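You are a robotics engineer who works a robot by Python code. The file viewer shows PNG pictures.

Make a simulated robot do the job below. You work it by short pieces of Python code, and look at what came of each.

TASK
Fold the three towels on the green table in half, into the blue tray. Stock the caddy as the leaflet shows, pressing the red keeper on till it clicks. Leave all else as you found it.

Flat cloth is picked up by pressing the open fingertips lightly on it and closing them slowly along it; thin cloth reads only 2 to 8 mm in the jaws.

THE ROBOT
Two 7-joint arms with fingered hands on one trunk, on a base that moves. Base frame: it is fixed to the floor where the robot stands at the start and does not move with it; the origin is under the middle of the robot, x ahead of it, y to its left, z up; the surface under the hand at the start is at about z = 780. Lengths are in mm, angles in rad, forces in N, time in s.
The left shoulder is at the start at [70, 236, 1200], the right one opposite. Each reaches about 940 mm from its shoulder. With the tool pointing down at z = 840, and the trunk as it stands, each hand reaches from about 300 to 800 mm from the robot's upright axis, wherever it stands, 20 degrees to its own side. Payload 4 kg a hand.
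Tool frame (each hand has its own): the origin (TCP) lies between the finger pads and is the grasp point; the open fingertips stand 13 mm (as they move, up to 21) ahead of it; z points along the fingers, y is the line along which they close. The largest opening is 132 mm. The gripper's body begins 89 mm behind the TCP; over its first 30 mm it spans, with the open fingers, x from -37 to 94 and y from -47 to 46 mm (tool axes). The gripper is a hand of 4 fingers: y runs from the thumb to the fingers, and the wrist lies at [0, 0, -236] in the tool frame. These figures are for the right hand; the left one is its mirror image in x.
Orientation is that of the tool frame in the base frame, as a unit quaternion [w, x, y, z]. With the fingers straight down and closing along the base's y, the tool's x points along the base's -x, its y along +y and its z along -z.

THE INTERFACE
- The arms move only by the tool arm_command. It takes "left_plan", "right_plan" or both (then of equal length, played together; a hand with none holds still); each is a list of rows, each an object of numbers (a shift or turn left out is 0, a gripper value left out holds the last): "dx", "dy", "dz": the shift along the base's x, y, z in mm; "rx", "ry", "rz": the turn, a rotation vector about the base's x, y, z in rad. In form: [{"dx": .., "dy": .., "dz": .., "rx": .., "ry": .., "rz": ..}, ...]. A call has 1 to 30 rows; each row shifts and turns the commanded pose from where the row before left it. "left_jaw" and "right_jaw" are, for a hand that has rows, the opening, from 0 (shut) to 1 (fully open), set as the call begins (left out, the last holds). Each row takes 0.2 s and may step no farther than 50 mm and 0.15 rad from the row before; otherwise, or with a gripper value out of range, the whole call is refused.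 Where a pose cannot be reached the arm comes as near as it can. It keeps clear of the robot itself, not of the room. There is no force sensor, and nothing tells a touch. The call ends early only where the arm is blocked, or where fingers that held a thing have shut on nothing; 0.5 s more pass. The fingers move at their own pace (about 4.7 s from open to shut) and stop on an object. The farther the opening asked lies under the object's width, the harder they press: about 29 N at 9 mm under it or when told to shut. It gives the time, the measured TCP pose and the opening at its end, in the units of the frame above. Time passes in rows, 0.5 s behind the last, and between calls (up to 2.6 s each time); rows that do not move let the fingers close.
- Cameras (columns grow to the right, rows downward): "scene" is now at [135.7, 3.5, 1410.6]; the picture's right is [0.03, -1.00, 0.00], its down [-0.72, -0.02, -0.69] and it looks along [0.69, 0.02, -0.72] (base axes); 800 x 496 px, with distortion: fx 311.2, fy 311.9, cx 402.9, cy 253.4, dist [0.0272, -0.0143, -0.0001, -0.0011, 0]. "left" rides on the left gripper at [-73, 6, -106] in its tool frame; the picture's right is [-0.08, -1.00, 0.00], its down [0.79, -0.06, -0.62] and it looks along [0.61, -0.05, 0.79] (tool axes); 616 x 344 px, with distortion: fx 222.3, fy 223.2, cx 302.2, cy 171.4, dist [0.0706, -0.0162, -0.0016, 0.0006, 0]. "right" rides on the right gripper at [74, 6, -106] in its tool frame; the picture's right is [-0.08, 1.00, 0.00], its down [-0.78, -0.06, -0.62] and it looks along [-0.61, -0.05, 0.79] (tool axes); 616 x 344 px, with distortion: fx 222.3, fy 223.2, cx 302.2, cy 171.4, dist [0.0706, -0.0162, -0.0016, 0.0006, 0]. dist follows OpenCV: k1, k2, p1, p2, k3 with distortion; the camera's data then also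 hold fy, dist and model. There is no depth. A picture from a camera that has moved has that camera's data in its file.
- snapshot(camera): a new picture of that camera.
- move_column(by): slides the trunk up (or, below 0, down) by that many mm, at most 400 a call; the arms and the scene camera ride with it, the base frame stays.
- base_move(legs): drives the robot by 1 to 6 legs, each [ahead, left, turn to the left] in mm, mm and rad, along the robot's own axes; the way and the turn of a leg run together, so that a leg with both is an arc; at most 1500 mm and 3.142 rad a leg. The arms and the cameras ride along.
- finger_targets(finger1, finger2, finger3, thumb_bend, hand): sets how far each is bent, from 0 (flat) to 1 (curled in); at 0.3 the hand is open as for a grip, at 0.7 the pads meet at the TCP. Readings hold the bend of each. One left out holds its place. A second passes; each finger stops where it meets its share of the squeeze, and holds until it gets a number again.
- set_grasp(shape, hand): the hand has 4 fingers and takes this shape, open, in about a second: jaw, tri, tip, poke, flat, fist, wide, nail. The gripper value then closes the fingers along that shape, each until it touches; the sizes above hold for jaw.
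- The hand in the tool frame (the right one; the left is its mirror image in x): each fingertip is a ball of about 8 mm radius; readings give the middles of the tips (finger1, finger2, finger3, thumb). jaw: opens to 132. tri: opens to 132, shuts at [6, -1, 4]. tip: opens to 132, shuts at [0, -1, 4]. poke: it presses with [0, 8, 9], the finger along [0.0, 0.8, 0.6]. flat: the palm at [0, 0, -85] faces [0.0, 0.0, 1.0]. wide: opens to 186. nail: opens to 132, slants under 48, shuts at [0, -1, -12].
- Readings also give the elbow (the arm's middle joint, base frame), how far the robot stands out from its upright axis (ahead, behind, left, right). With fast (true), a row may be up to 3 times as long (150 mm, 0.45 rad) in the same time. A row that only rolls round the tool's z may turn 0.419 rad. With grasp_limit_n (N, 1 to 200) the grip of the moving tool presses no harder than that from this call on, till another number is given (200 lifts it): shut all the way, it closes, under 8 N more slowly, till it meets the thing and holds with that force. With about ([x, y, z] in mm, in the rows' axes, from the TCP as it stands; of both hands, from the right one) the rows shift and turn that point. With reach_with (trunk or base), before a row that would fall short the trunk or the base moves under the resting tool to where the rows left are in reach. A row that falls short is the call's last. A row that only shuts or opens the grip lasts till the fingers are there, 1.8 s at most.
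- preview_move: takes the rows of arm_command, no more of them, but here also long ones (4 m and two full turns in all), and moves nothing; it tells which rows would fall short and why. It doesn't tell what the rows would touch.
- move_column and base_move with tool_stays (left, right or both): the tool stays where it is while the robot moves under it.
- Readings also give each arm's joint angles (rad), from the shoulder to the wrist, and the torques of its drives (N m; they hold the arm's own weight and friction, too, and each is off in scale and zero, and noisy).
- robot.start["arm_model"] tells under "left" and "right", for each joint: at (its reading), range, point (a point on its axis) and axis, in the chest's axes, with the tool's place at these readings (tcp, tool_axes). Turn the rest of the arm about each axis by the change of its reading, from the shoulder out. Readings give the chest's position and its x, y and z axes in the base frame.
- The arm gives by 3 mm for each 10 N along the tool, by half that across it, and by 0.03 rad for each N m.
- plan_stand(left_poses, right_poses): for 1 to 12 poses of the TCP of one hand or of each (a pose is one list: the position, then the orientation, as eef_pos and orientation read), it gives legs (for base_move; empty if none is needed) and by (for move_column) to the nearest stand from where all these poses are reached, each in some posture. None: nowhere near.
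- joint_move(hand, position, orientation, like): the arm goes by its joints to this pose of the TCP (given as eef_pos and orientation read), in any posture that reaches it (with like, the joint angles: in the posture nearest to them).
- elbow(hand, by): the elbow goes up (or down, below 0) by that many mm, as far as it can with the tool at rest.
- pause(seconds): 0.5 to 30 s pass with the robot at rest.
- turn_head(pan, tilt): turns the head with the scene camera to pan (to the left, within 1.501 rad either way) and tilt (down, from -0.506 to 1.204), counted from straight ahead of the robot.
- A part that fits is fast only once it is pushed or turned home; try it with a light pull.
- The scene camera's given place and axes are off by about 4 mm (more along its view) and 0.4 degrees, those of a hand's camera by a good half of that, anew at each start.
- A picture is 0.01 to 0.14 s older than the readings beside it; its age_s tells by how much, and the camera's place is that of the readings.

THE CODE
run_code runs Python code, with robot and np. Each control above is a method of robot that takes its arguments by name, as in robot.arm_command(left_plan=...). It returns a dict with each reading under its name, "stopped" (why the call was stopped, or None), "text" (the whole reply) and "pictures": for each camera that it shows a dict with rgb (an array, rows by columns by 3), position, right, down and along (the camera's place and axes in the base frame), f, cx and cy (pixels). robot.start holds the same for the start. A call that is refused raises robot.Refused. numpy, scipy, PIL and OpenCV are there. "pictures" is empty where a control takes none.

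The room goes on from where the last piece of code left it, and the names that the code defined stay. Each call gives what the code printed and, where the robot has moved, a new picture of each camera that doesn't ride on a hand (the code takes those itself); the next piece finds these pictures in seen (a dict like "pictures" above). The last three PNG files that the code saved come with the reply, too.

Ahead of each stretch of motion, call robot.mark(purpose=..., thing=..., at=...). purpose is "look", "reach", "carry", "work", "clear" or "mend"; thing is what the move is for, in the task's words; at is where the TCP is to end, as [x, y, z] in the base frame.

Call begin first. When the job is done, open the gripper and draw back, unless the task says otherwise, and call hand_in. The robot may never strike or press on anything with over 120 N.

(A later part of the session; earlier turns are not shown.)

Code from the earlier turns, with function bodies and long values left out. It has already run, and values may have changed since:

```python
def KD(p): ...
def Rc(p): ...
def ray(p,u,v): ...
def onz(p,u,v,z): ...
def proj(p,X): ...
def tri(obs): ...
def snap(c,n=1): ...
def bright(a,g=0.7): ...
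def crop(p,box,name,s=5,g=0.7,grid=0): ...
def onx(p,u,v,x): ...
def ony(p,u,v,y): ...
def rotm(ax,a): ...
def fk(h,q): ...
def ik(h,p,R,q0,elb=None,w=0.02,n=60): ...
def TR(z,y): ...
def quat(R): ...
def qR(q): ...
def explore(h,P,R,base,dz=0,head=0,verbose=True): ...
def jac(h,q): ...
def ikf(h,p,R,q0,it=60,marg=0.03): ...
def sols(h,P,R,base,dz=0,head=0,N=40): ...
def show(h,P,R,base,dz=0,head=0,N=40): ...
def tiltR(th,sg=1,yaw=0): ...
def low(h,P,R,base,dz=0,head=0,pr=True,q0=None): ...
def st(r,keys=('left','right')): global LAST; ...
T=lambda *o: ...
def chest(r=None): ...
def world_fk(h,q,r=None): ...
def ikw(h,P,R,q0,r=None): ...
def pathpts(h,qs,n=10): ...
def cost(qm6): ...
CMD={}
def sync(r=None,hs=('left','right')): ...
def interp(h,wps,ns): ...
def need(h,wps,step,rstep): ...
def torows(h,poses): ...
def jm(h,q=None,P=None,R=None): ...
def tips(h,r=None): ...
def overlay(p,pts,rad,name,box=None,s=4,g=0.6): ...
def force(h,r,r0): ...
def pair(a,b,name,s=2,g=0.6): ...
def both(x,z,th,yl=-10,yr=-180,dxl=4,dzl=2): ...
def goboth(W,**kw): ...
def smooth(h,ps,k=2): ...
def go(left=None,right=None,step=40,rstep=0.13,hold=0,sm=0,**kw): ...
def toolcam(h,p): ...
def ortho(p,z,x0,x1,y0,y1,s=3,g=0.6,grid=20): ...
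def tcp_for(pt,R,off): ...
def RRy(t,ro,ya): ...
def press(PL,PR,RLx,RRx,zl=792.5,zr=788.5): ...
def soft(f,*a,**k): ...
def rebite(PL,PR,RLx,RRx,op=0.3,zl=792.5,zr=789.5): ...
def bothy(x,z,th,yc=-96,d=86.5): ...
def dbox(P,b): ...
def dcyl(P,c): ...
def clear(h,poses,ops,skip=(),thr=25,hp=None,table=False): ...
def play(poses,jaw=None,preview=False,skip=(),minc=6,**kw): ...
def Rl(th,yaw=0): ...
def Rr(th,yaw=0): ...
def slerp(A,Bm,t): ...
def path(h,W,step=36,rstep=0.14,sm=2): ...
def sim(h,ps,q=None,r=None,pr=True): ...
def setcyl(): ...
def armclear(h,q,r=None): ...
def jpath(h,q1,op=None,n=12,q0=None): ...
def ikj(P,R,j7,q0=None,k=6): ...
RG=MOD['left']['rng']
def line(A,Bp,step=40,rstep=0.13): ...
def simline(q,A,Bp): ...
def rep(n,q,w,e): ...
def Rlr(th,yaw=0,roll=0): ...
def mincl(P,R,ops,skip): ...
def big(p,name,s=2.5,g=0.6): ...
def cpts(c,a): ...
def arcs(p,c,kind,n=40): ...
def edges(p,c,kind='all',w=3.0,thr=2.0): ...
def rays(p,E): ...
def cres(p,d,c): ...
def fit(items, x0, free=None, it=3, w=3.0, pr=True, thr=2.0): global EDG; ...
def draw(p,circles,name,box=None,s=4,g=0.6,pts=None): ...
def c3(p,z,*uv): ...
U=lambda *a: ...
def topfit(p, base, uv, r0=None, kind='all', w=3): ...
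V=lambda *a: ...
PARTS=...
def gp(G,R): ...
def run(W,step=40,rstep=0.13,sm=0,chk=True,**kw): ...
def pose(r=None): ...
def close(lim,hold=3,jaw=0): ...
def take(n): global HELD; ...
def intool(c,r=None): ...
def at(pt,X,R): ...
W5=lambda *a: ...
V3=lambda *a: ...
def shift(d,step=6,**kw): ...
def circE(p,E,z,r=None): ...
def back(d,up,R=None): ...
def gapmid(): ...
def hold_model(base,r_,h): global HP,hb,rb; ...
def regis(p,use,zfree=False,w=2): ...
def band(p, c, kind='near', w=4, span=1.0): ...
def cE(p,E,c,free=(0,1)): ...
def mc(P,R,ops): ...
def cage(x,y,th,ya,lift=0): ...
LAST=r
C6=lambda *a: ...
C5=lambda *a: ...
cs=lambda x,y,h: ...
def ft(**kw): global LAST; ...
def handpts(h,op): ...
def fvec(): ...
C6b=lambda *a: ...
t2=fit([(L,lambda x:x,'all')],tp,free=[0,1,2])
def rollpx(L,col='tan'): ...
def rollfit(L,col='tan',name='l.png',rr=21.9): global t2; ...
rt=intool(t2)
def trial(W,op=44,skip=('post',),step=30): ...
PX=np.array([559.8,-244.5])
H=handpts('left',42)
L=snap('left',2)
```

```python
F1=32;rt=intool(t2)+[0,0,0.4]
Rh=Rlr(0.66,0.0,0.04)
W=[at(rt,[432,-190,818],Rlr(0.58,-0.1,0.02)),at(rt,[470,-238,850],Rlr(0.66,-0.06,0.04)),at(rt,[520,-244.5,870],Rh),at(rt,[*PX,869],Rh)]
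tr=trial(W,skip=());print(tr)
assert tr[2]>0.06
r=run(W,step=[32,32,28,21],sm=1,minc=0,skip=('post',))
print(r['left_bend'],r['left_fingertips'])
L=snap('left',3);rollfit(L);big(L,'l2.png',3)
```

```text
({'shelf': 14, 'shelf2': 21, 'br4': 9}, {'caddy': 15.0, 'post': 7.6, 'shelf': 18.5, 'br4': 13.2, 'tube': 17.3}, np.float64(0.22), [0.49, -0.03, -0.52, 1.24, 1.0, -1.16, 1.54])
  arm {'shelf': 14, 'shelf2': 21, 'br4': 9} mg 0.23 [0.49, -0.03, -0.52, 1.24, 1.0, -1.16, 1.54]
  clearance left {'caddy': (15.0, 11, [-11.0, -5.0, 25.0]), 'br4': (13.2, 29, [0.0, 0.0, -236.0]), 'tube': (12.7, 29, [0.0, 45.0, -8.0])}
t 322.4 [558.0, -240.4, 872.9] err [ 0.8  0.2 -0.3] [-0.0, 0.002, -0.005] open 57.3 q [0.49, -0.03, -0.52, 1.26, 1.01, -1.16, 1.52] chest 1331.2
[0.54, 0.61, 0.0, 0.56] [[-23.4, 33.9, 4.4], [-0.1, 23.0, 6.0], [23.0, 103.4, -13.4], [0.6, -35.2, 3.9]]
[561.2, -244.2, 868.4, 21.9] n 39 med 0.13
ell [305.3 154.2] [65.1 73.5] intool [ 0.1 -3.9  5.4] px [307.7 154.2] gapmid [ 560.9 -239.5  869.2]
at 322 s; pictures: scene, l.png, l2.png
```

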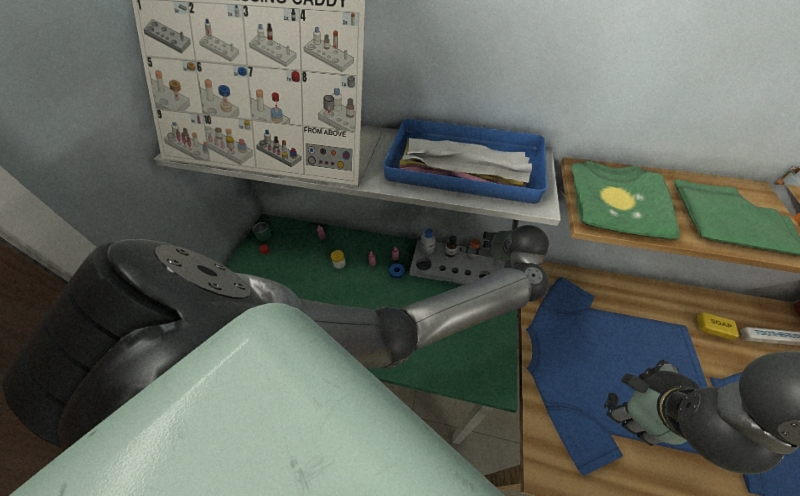

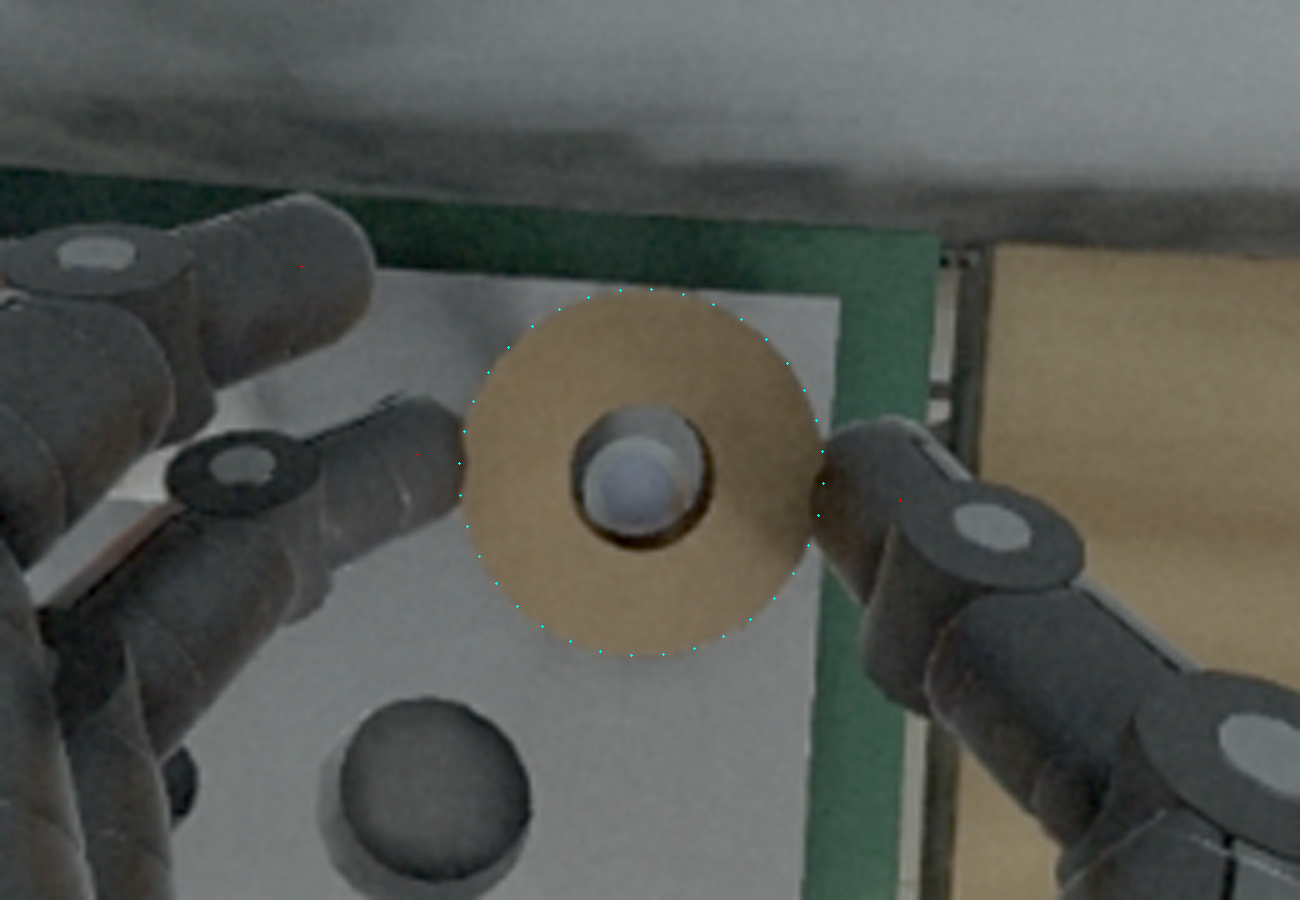

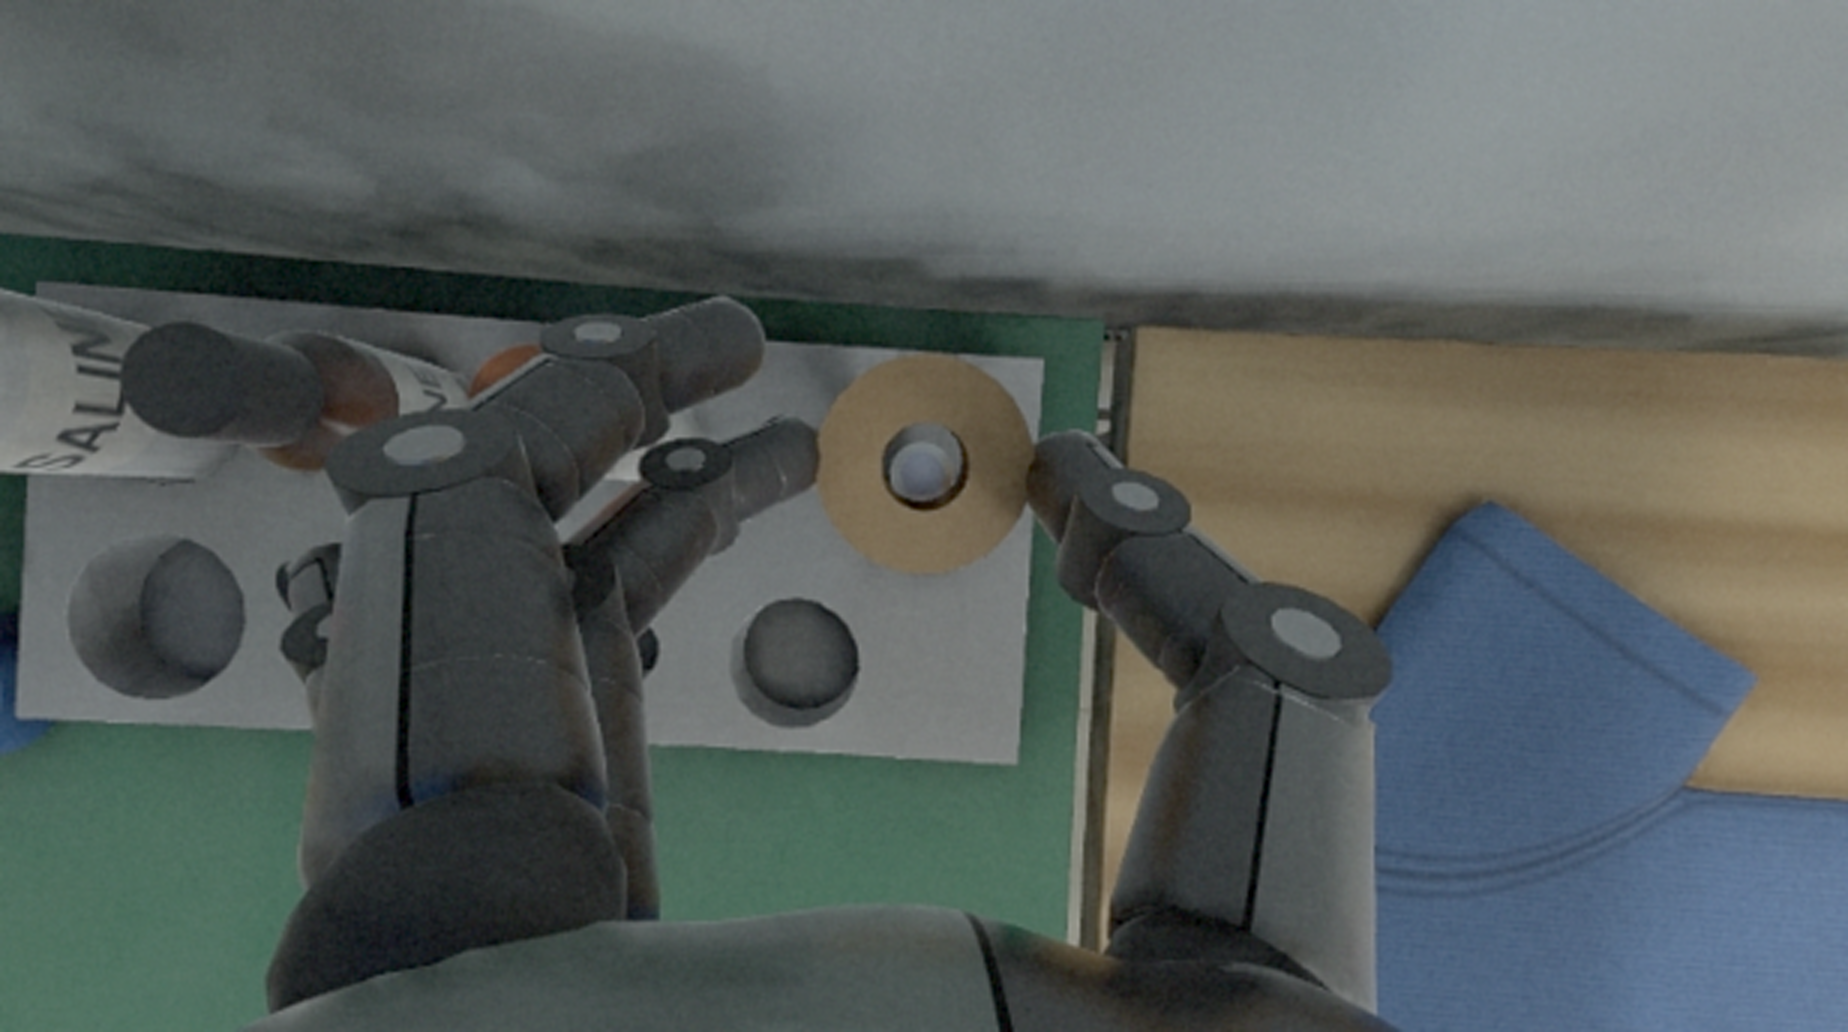

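```python
rbt=intool(t2)+Rlr(0.5,0,0.02).T@[0,0,-15]
P,R=pose();Xb=P+R@rbt;print('bottom now',Xb.round(1))
TX=Xb[:2]+[-2.2,0.4]-[0.4,0.1]
r0=LAST
r=run([at(rbt,[*TX,851],Rlr(0.65,0,0.04)),at(rbt,[*TX,840],Rlr(0.615,0,0.04))],step=[5,5.6],minc=0,skip=('post',))
print(force('left',r,r0).round(1),r['left_bend'])
L=snap('left',2);rollfit(L)
```

```text
bottom now [ 563.6 -243.9  853.6]
  arm {'shelf': 16, 'shelf2': 22, 'br4': 10} mg 0.35 [0.49, -0.05, -0.48, 1.21, 0.96, -1.16, 1.54]
  clearance left {'br4': (13.5, 0, [0.0, 0.0, -236.0]), 'tube': (9.0, 8, [0.0, 49.0, -15.0])}
t 323.5 [556.4, -240.4, 859.3] err [ 0.2 -0.3 -0.2] [0.002, -0.001, -0.001] open 57.3 q [0.49, -0.05, -0.49, 1.22, 0.98, -1.16, 1.52] chest 1331.2
[-2.4  2.5  2.5] [0.54, 0.61, 0.0, 0.56]
[559.0, -244.0, 854.2, 21.9] n 39 med 0.09
ell [306.6 154.2] [68.4 72.3] intool [ 0.7 -3.9  5.5] px [307.8 154.5] gapmid [ 559.1 -239.4  855.5]
at 323 s; pictures: scene, l.png
```

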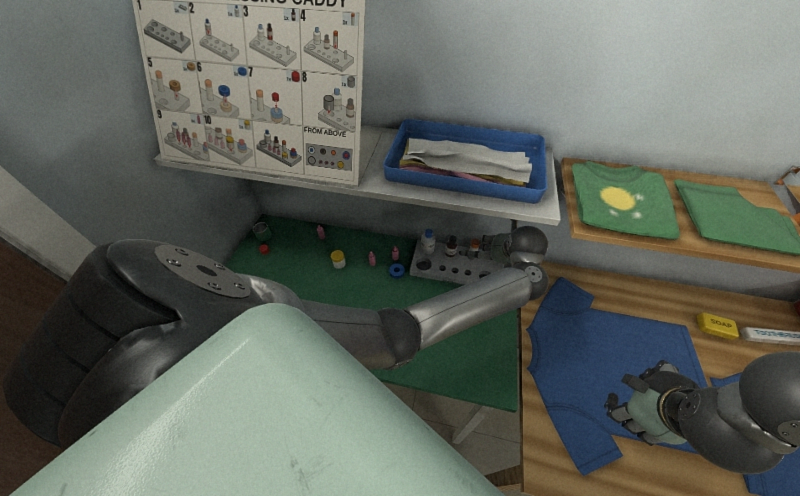

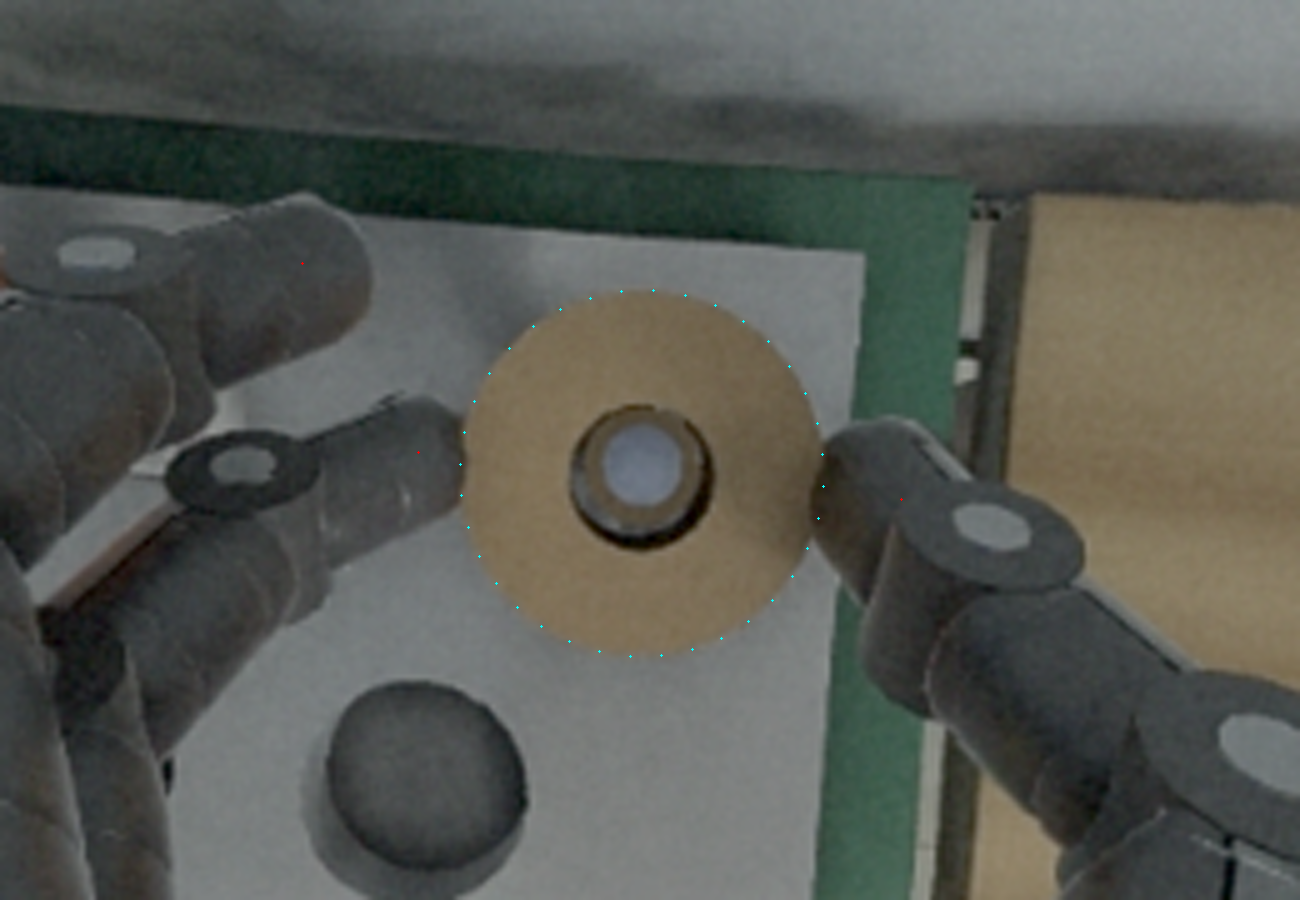

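```python
F1=52;TX=TX+[0.4,0]
r0=LAST
r=run([at(rbt,[*TX,828],Rlr(0.565,0,0.04)),at(rbt,[*TX,816],Rlr(0.53,0,0.05)),at(rbt,[*TX,805.5],Rlr(0.52,0,0.05))],step=[7,7,5.3],minc=-3,skip=('post','caddy'))
print(force('left',r,r0).round(1),r['left_bend'])
L=snap('left',2);rollfit(L);big(L,'l2.png',3)
```

```text
arm {'shelf': 24, 'br3': 21, 'br4': 10} mg 0.30 [0.52, -0.1, -0.37, 1.07, 0.84, -1.14, 1.58]
  clearance left {'br4': (14.0, 2, [0.0, 0.0, -236.0]), 'tube': (1.3, 17, [-23.0, 51.0, -37.0])}
t 325.1 [558.8, -240.4, 825.3] err [ 0.3 -0.  -0.1] [0.001, -0.004, -0.003] open 57.3 q [0.52, -0.1, -0.38, 1.09, 0.86, -1.14, 1.56] chest 1331.2
[ 2.6 -1.  -2.3] [0.54, 0.61, 0.0, 0.56]
[556.7, -242.0, 821.8, 21.9] n 36 med 0.57
ell [302.6 162.1] [51.3 65.1] intool [ 3.6 -1.8  1.9] px [303.5 161.8] gapmid [ 561.2 -239.4  821.3]
at 325 s; pictures: scene, l.png, l2.png
```

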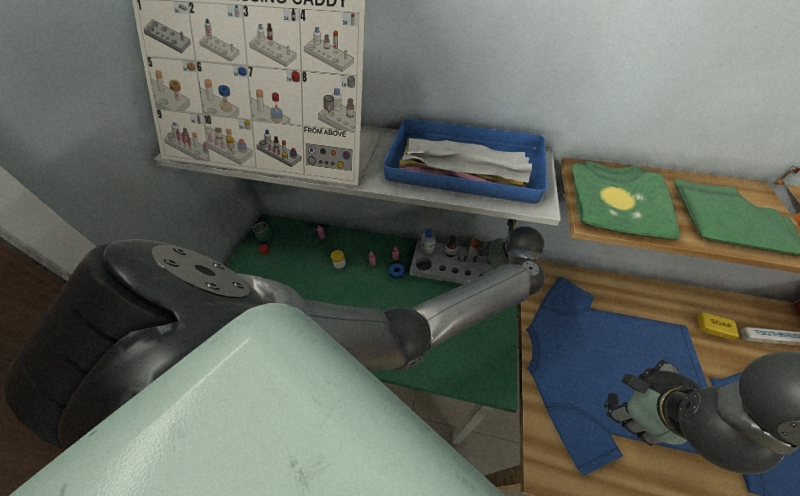

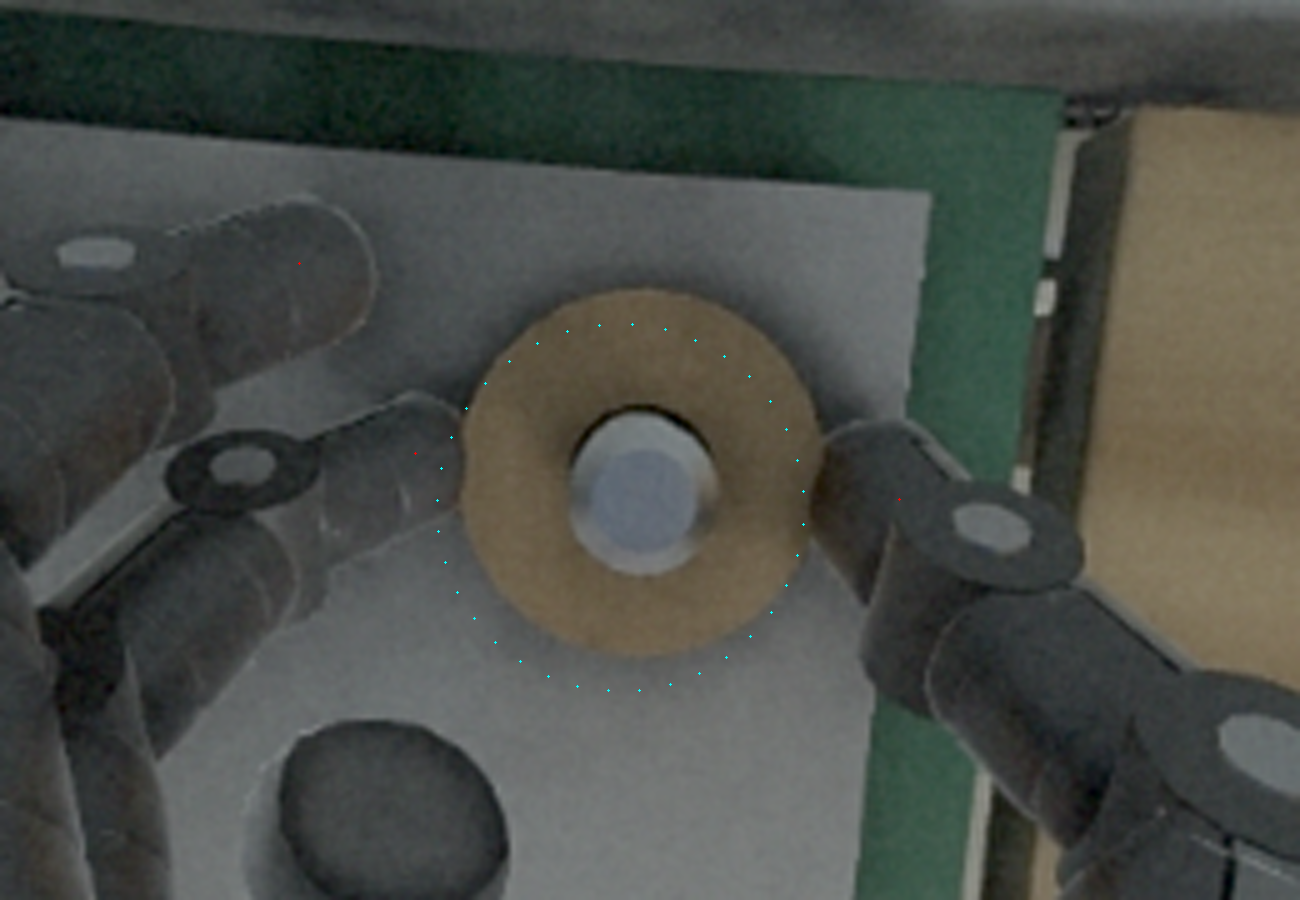

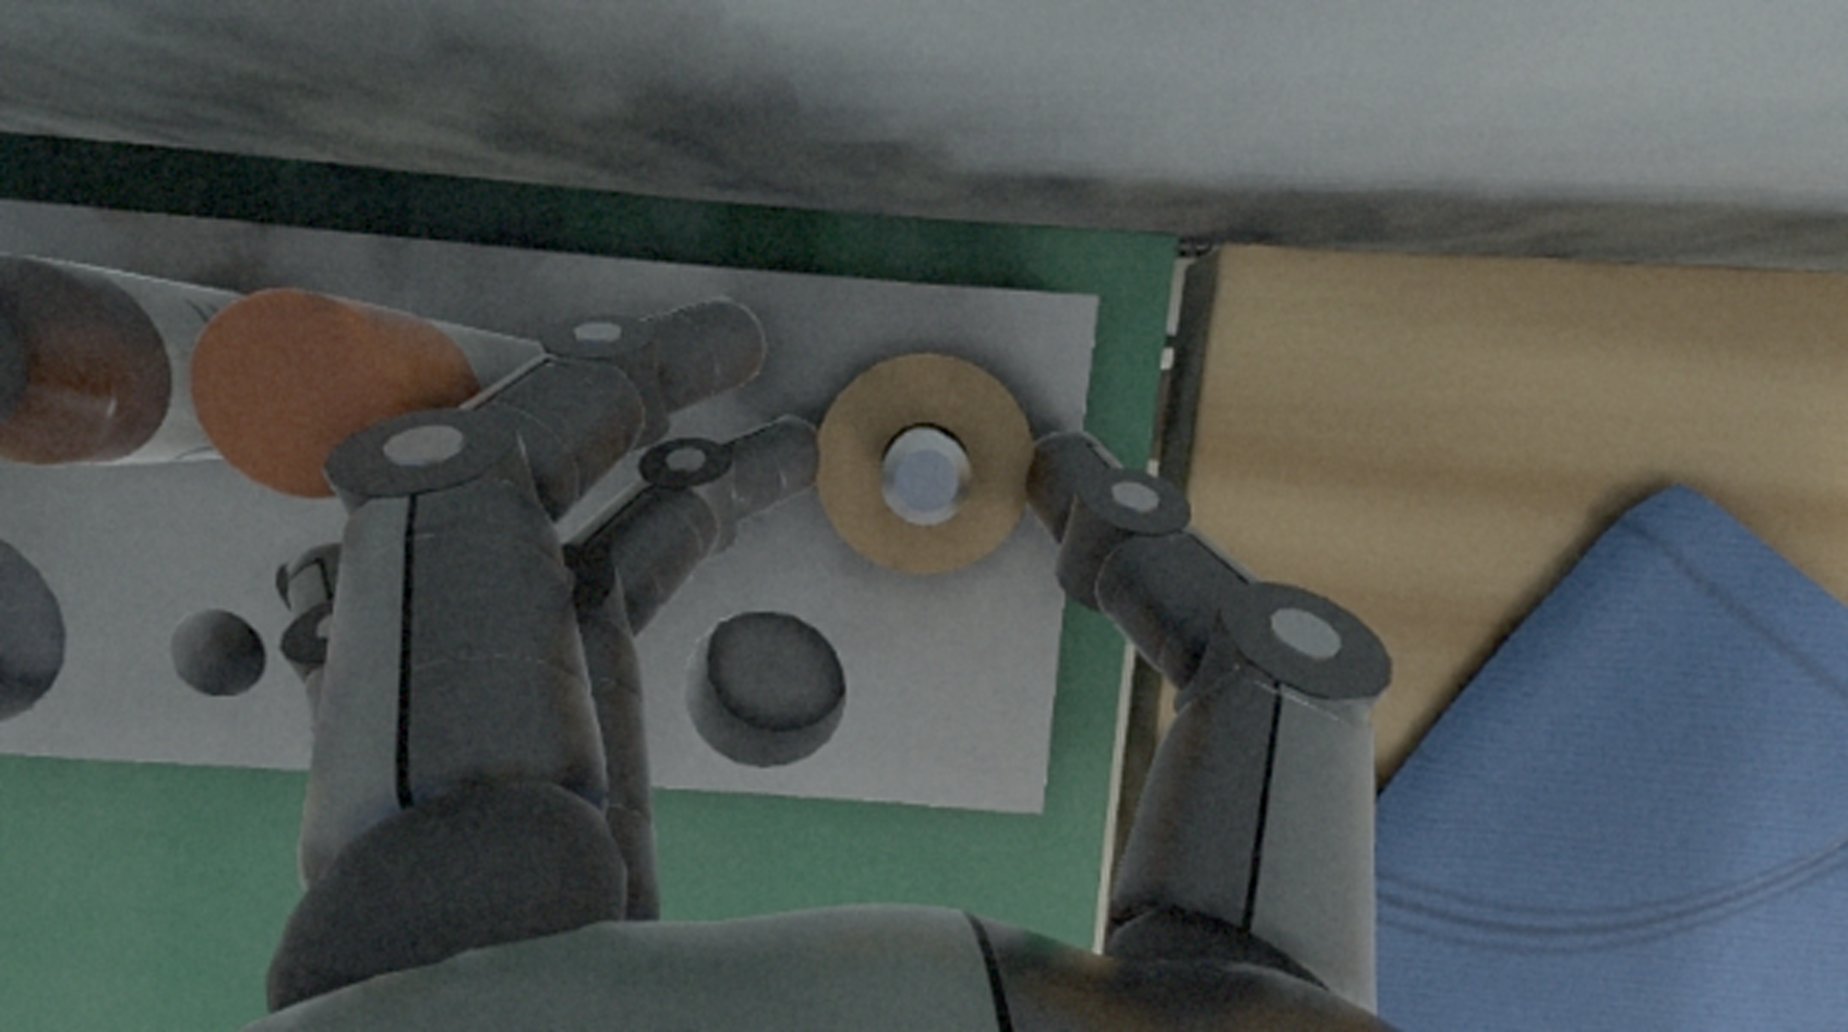

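```python
robot.mark(purpose='clear',thing='tan roll',at=[480,-230,860])
r=ft(finger2=0.52,thumb_bend=0.51)
HP=[]
L=snap('left',2);big(L,'l2.png',3)
PARTS['tan']=(561,-244.3,22,15,805);take('blue');BL=np.array([480,38.7])
for th in (0.4,0.45,0.5,0.56):
  for yaw in (-0.7,-0.6,-0.5,-0.4,-0.3,-0.2,-0.1,0.1,0.3):
    R=Rlr(th,yaw,0.02);P,_=gp([*BL,795],R)
    c=clear('left',[(P,R),(P+[0,0,15],R)],[58],(),thr=14)
    print(th,yaw,{k:v[0] for k,v in c.items()})
```

```text
t 326.3 open 55.4 [0.59, 0.56, 0.0, 0.51] [[-23.0, 24.8, 4.9], [-0.1, 29.2, 5.5], [23.0, 103.4, -13.4], [0.2, -41.0, 3.9]] None
0.4 -0.7 {'vB': -3.2, 'vBn': -8.8, 'vC': -3.8, 'vCn': 1.3}
0.4 -0.6 {'caddy': 12.4, 'vB': -4.8, 'vBn': -3.4, 'vC': -1.2, 'vCn': 3.9}
0.4 -0.5 {'caddy': 8.7, 'vB': -1.4, 'vBn': 3.5, 'vC': 1.0, 'vCn': 6.1}
0.4 -0.4 {'caddy': 5.0, 'vB': 4.9, 'vBn': 9.9, 'vC': 3.6, 'vCn': 8.7}
0.4 -0.3 {'caddy': 1.2, 'vB': 11.7, 'vC': 6.8, 'vCn': 11.9}
0.4 -0.2 {'caddy': -2.6, 'vC': 10.3}
0.4 -0.1 {'caddy': -6.5}
0.4 0.1 {'caddy': -9.5}
0.4 0.3 {'caddy': -9.5}
0.45 -0.7 {'vB': -3.8, 'vBn': -6.8, 'vC': -2.8, 'vCn': 2.3}
0.45 -0.6 {'caddy': 12.5, 'vB': -4.2, 'vBn': -1.9, 'vC': -0.4, 'vCn': 4.7}
0.45 -0.5 {'caddy': 8.7, 'vB': -0.4, 'vBn': 4.7, 'vC': 1.5, 'vCn': 6.6}
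0.45 -0.4 {'caddy': 5.0, 'vB': 5.9, 'vBn': 11.0, 'vC': 4.1, 'vCn': 9.2}
0.45 -0.3 {'caddy': 1.2, 'vB': 12.1, 'vC': 7.3, 'vCn': 12.4}
0.45 -0.2 {'caddy': -2.6, 'vC': 10.8}
0.45 -0.1 {'caddy': -6.5}
0.45 0.1 {'caddy': -9.5}
0.45 0.3 {'caddy': -9.5}
0.5 -0.7 {'vB': -5.9, 'vBn': -5.0, 'vC': -2.1, 'vCn': 3.0}
0.5 -0.6 {'caddy': 12.5, 'vB': -3.9, 'vBn': -0.4, 'vC': 0.1, 'vCn': 5.2}
0.5 -0.5 {'caddy': 8.7, 'vB': 0.6, 'vBn': 5.7, 'vC': 1.9, 'vCn': 7.0}
0.5 -0.4 {'caddy': 5.0, 'vB': 6.6, 'vBn': 11.7, 'vC': 4.6, 'vCn': 9.7}
0.5 -0.3 {'caddy': 1.2, 'vB': 12.4, 'vC': 7.7, 'vCn': 12.8}
0.5 -0.2 {'caddy': -2.6, 'vC': 11.2}
0.5 -0.1 {'caddy': -6.5}
0.5 0.1 {'caddy': -9.3}
0.5 0.3 {'caddy': -9.5}
0.56 -0.7 {'vB': -8.1, 'vBn': -3.6, 'vC': -1.3, 'vCn': 3.8}
0.56 -0.6 {'caddy': 12.5, 'vB': -3.7, 'vBn': 1.2, 'vC': 0.6, 'vCn': 5.7}
0.56 -0.5 {'caddy': 8.8, 'vB': 1.8, 'vBn': 6.9, 'vC': 2.5, 'vCn': 7.6}
0.56 -0.4 {'caddy': 5.0, 'vB': 7.5, 'vBn': 12.6, 'vC': 5.2, 'vCn': 10.3}
0.56 -0.3 {'caddy': 1.2, 'vB': 12.8, 'vC': 8.4, 'vCn': 13.5}
0.56 -0.2 {'caddy': -2.6, 'vC': 11.9}
0.56 -0.1 {'caddy': -6.5}
0.56 0.1 {'caddy': -9.0}
0.56 0.3 {'caddy': -9.5}
at 326 s; pictures: scene, l2.png
```

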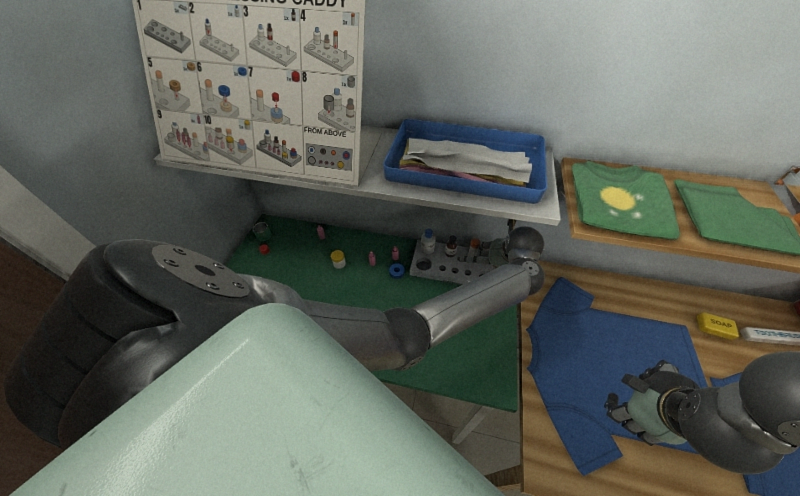

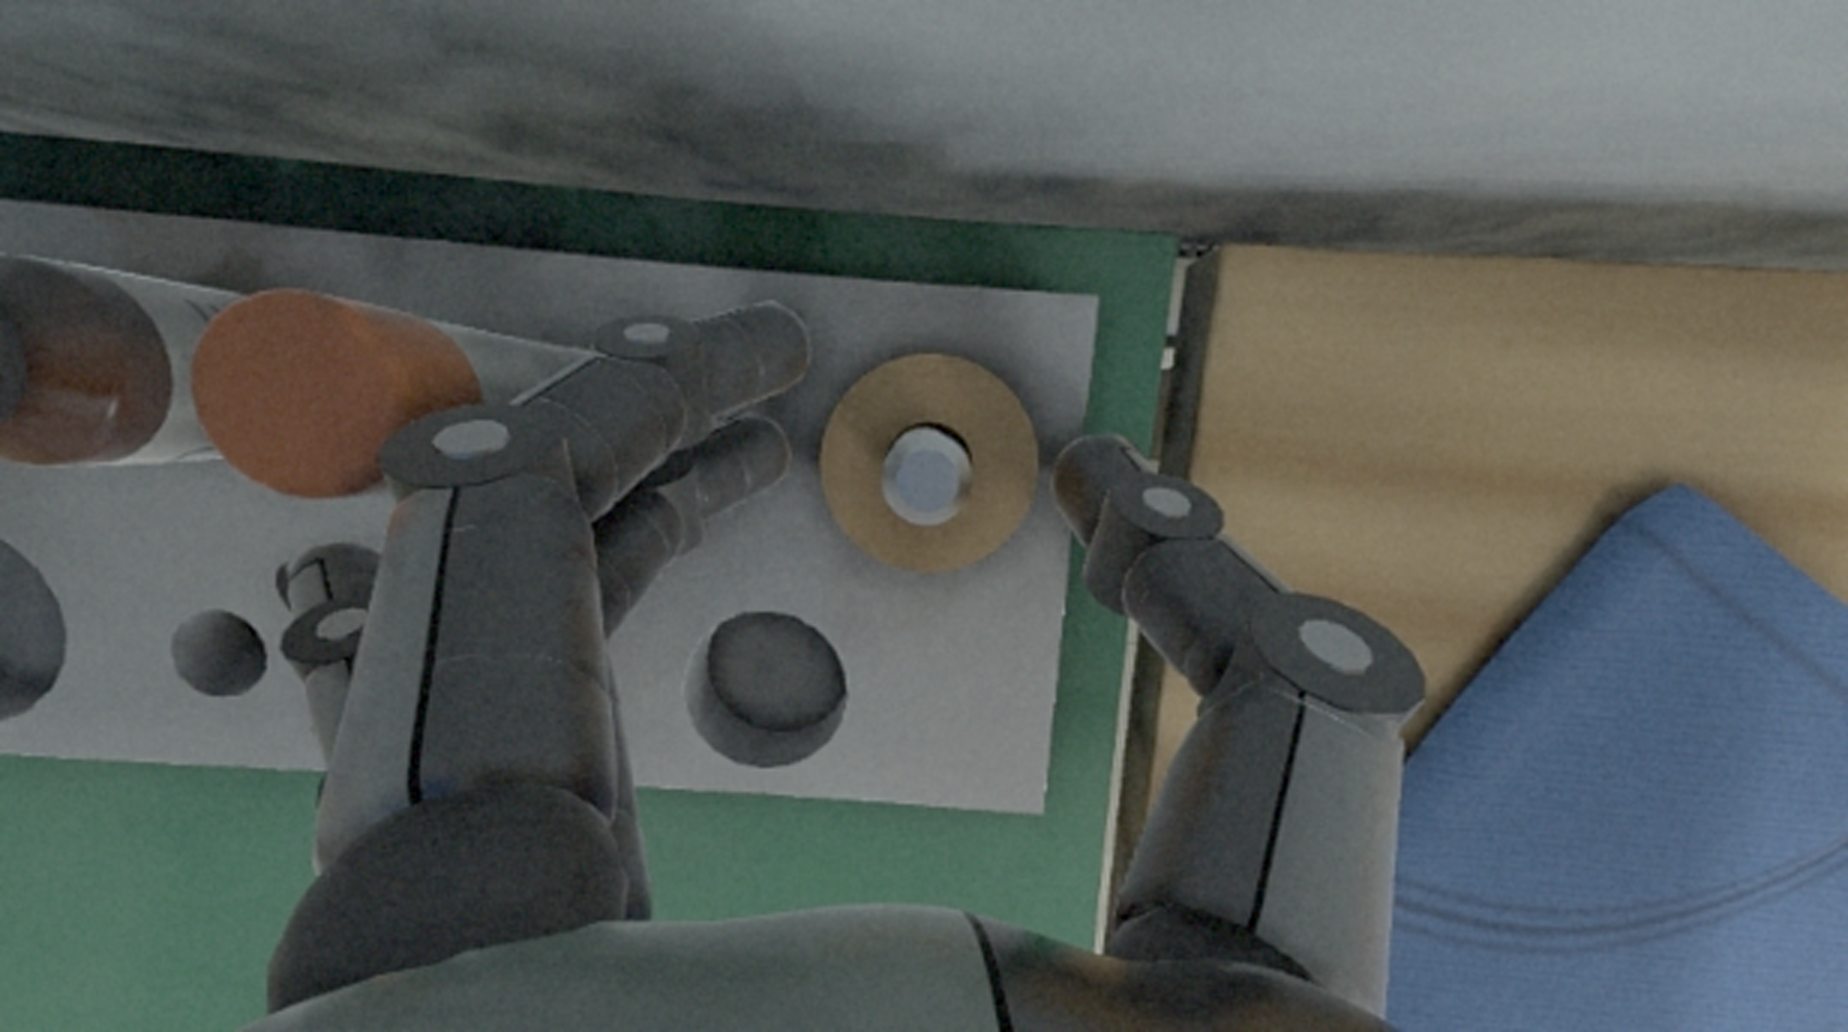

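```python
F1=34
Rb=Rlr(0.5,-0.42,0.02);P0,R0=CMD['left']
W=[(P0+[-2,0,14],Rlr(0.56,0,0.05)),(P0+[-45,0,30],Rlr(0.58,-0.05,0.04)),gp([455,-170,865],Rlr(0.56,-0.2,0.02)),gp([436,-20,855],Rlr(0.5,-0.38,0.02)),gp([462,42,826],Rb),gp([*BL,810],Rb)]
print(trial(W,op=58,skip=('tan','post')))
print(clear('left',path('left',W,[8,25,40,40,25,12],0.13,1),[58],(),thr=15))
```

```text
({'br4': 18}, {'caddy': 5.9, 'tube': 8.3, 'vB': 6.7, 'vBn': 10.6, 'vC': 7.2, 'vCn': 12.3}, np.float64(0.03), [0.1, -0.34, 0.74, 1.87, -0.03, -1.33, 0.85])
{'caddy': (5.9, 16, [0.0, -39.0, 4.0]), 'tube': (7.5, 0, [0.0, 50.0, -15.0]), 'tan': (5.5, 0, [0.0, -39.0, 4.0]), 'post': (13.3, 2, [-23.0, 25.0, 5.0]), 'vB': (6.7, 16, [24.0, 93.0, -27.0]), 'vC': (7.2, 16, [-23.0, 25.0, 5.0]), 'vBn': (10.6, 16, [24.0, 93.0, -27.0]), 'vCn': (12.3, 16, [-23.0, 25.0, 5.0])}
at 326 s; pictures: none, as the robot has not moved
```

```python
print(RG.round(2).tolist())
def qs(W,step=40):
    q=np.array(LAST['left_joint angles'])
    for P,R in path('left',W,step,0.13,0):
        q,e=ikw('left',P,R,q);print(P.round(),q.round(2).tolist(),round(e,1))
qs(W)
```

```text
[[-1.15, 2.97], [-0.4, 2.57], [-2.57, 2.57], [0.03, 2.51], [-1.47, 1.47], [-2.01, 2.01], [-3.0, 3.0]]
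[ 556. -240.  839.] [0.51, -0.08, -0.42, 1.13, 0.9, -1.15, 1.55] 0.0
[ 535. -240.  847.] [0.46, -0.06, -0.48, 1.24, 0.98, -1.19, 1.5] 0.0
[ 513. -240.  855.] [0.42, -0.02, -0.55, 1.34, 1.07, -1.23, 1.45] 0.0
[ 493. -217.  860.] [0.34, 0.05, -0.58, 1.5, 1.11, -1.29, 1.38] 0.0
[ 473. -194.  864.] [0.27, 0.12, -0.59, 1.64, 1.14, -1.34, 1.32] 0.0
[ 452. -170.  869.] [0.19, 0.18, -0.58, 1.78, 1.14, -1.37, 1.28] 0.1
[ 448. -133.  867.] [0.07, 0.16, -0.41, 1.88, 1.0, -1.36, 1.22] 0.0
[443. -95. 864.] [-0.04, 0.08, -0.21, 1.97, 0.83, -1.36, 1.13] 0.2
[438. -58. 862.] [-0.11, -0.06, 0.02, 2.03, 0.64, -1.36, 1.01] 0.0
[434. -20. 859.] [-0.12, -0.21, 0.25, 2.07, 0.46, -1.39, 0.87] 0.2
[447.  11. 845.] [-0.02, -0.34, 0.51, 2.02, 0.32, -1.37, 0.72] 0.0
[460.  42. 830.] [0.07, -0.37, 0.75, 1.96, -0.04, -1.37, 0.84] 0.1
[478.  39. 814.] [0.1, -0.34, 0.74, 1.87, -0.03, -1.33, 0.85] 0.0
at 326 s; pictures: none, as the robot has not moved
```

```python
r=run(W[:2],step=[10,24],sm=0,minc=0,skip=('tan',))
robot.mark(purpose='reach',thing='blue roll',at=gp([*BL,795],Rb)[0].round().tolist())
r=run(W[2:],step=[40,40,25,12],sm=1,minc=0)
print(r['left_bend'],r['left_fingertips'])
L=snap('left',3);b2=fit([(L,lambda x:x,'all')],[*BL,795.5,21.9],free=[0,1,2],w=4);print(gapmid().round(1),tips('left').round(1))
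draw(L,[b2],'l.png',s=3,pts=proj(L,tips('left')))
```

```text
arm {'br4': 18} mg 0.31 [0.42, -0.02, -0.55, 1.34, 1.07, -1.23, 1.45]
  clearance left {'caddy': (6.5, 0, [0.0, -37.0, 4.0]), 'tube': (6.2, 0, [-23.0, 46.0, -36.0]), 'post': (13.3, 7, [-23.0, 25.0, 5.0])}
t 327.6 [513.5, -240.6, 855.3] err [ 0.  -0.2 -0.1] [-0.002, 0.001, -0.001] open 53.0 q [0.42, -0.01, -0.58, 1.35, 1.07, -1.25, 1.47] chest 1331.4
  arm {} mg 0.03 [0.11, -0.35, 0.74, 1.87, 0.04, -1.33, 0.77]
  clearance left {'vB': (6.7, 38, [24.0, 93.0, -27.0]), 'caddy': (5.5, 38, [0.0, -36.0, 4.0]), 'vC': (7.2, 38, [-23.0, 25.0, 5.0]), 'vBn': (10.6, 38, [24.0, 93.0, -27.0]), 'vCn': (12.3, 38, [-23.0, 25.0, 5.0])}
t 332.4 [478.0, 38.6, 813.5] err [ 0.4 -0.2 -0.6] [-0.002, 0.0, 0.002] open 53.0 q [-0.02, -0.11, 0.66, 1.85, -0.72, -1.27, 1.68] chest 1331.7
[0.61, 0.52, 0.0, 0.51] [[-22.8, 23.1, 5.9], [0.1, 36.9, 6.1], [23.0, 103.4, -13.4], [0.2, -41.0, 3.9]]
[480.0, 40.1, 795.2, 21.9] n 40 med 0.05
[480.4  38.5 809.4] [[508.2  50.4 819.7]
 [495.6  71.3 808.8]
 [495.6 143.9 816. ]
 [462.9   0.5 809.3]]
at 332 s; pictures: scene, l.png
```

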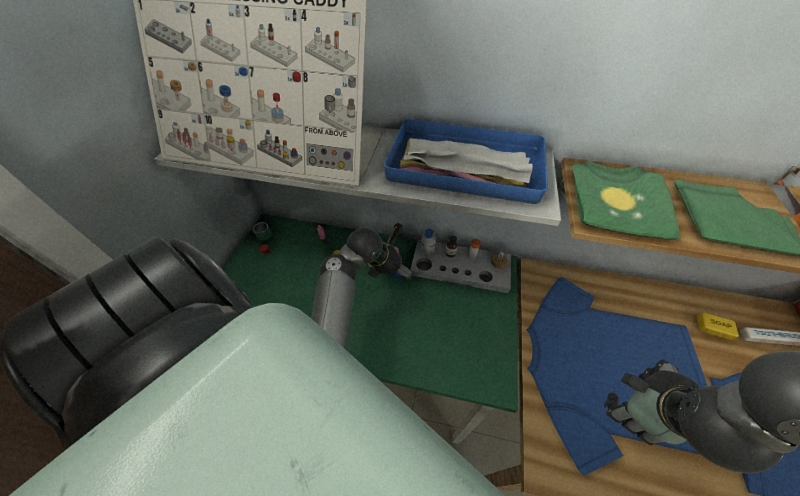

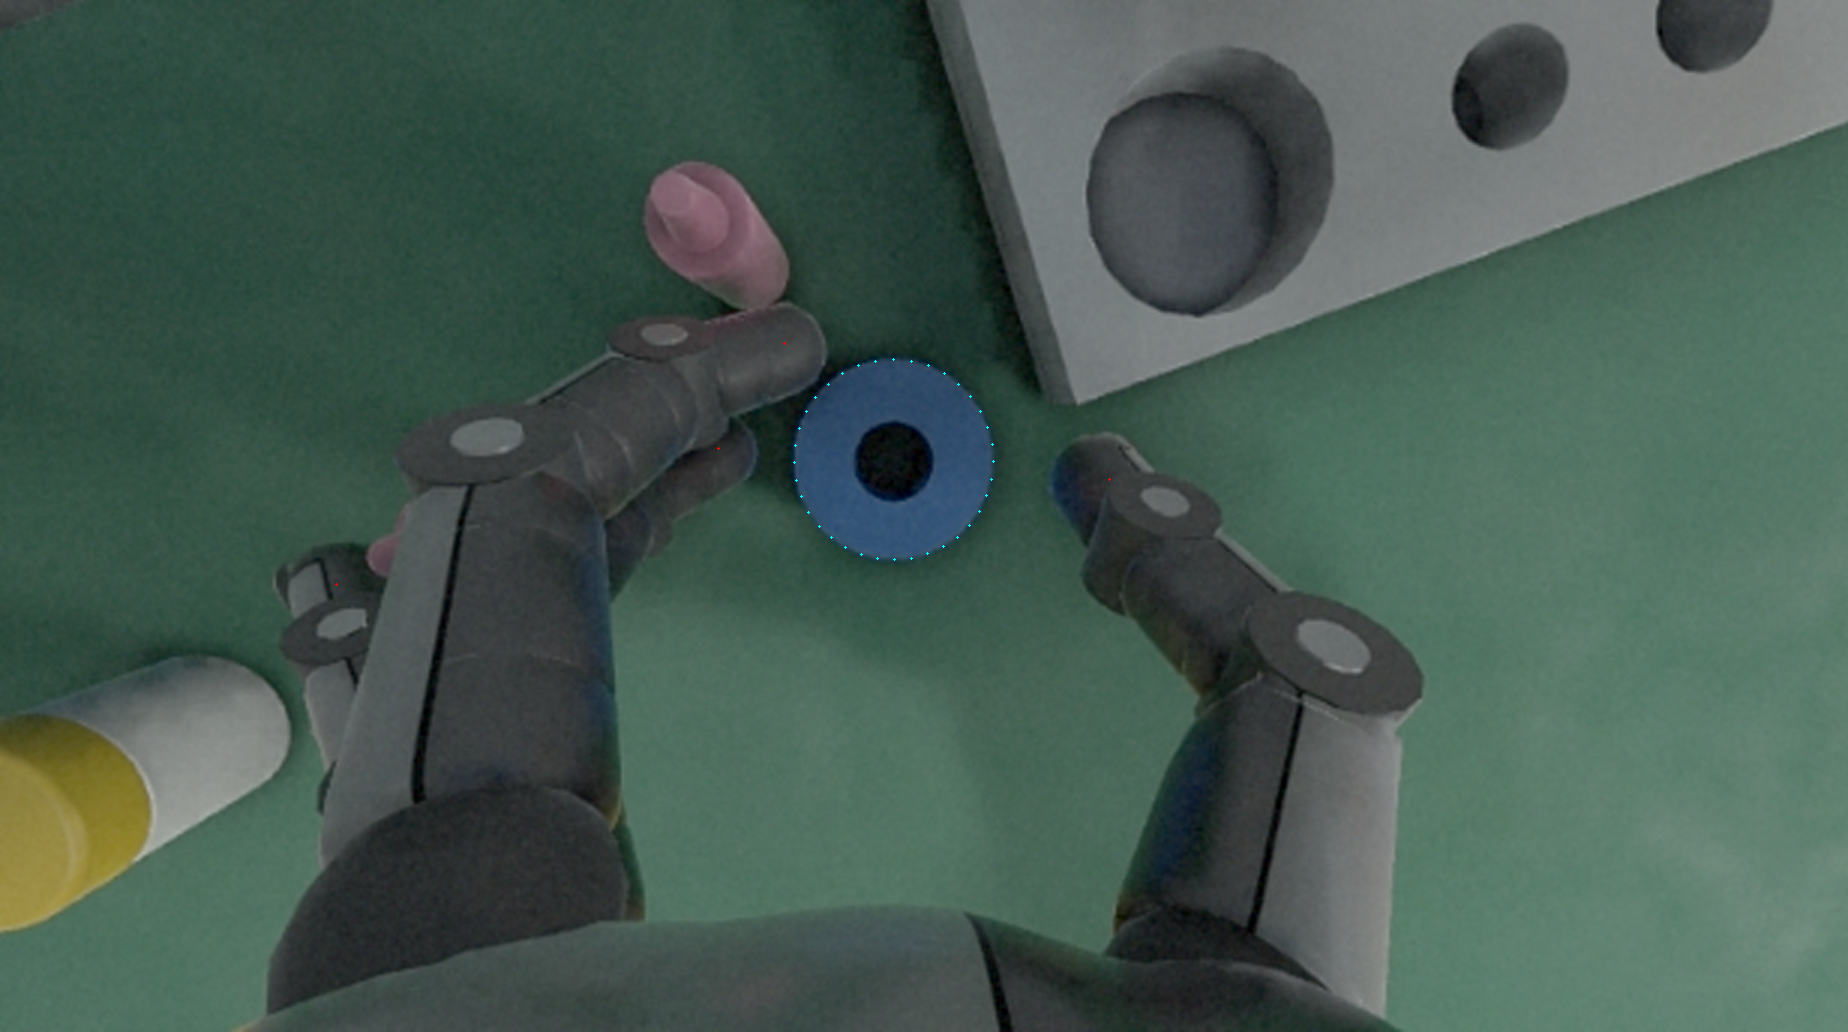

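```python
X=b2[:3].copy();Pg=X-Rb@np.array([0.3,-1.5,3.9]);Pg[2]=X[2]+4.1;print(Pg,Pg-CMD['left'][0])
r0=LAST
r=run([(Pg+[-0.2,0.1,0.2],Rb)],step=5,minc=2)
print(force('left',r,r0).round(1),r['left_bend'])
L=snap('left',2);rollfit(L,'blue');big(L,'l2.png',3)
```

```text
[479.2  42.1 799.3] [  1.6   3.3 -14.8]
  clearance left {'caddy': (5.2, 1, [0.0, -36.0, 4.0]), 'vB': (6.2, 2, [24.0, 93.0, -27.0]), 'vBn': (10.7, 0, [24.0, 93.0, -27.0]), 'vC': (5.7, 11, [-23.0, 25.0, 5.0]), 'vCn': (10.8, 11, [-23.0, 25.0, 5.0])}
t 333.7 [479.4, 42.4, 799.4] err [ 0.4  0.2 -0.1] [-0.002, 0.0, 0.002] open 53.0 q [-0.04, -0.08, 0.64, 1.81, -0.68, -1.22, 1.67] chest 1331.7
[-1.2  0.6  1.2] [0.61, 0.52, 0.0, 0.51]
[480.2, 40.0, 795.2, 21.9] n 40 med 0.04
ell [304.2 154.6] [72.3 73.4] intool [ 0.5 -1.9  4.5] px [304.3 155.6] gapmid [481.8  42.3 795.3]
at 334 s; pictures: scene, l.png, l2.png
```

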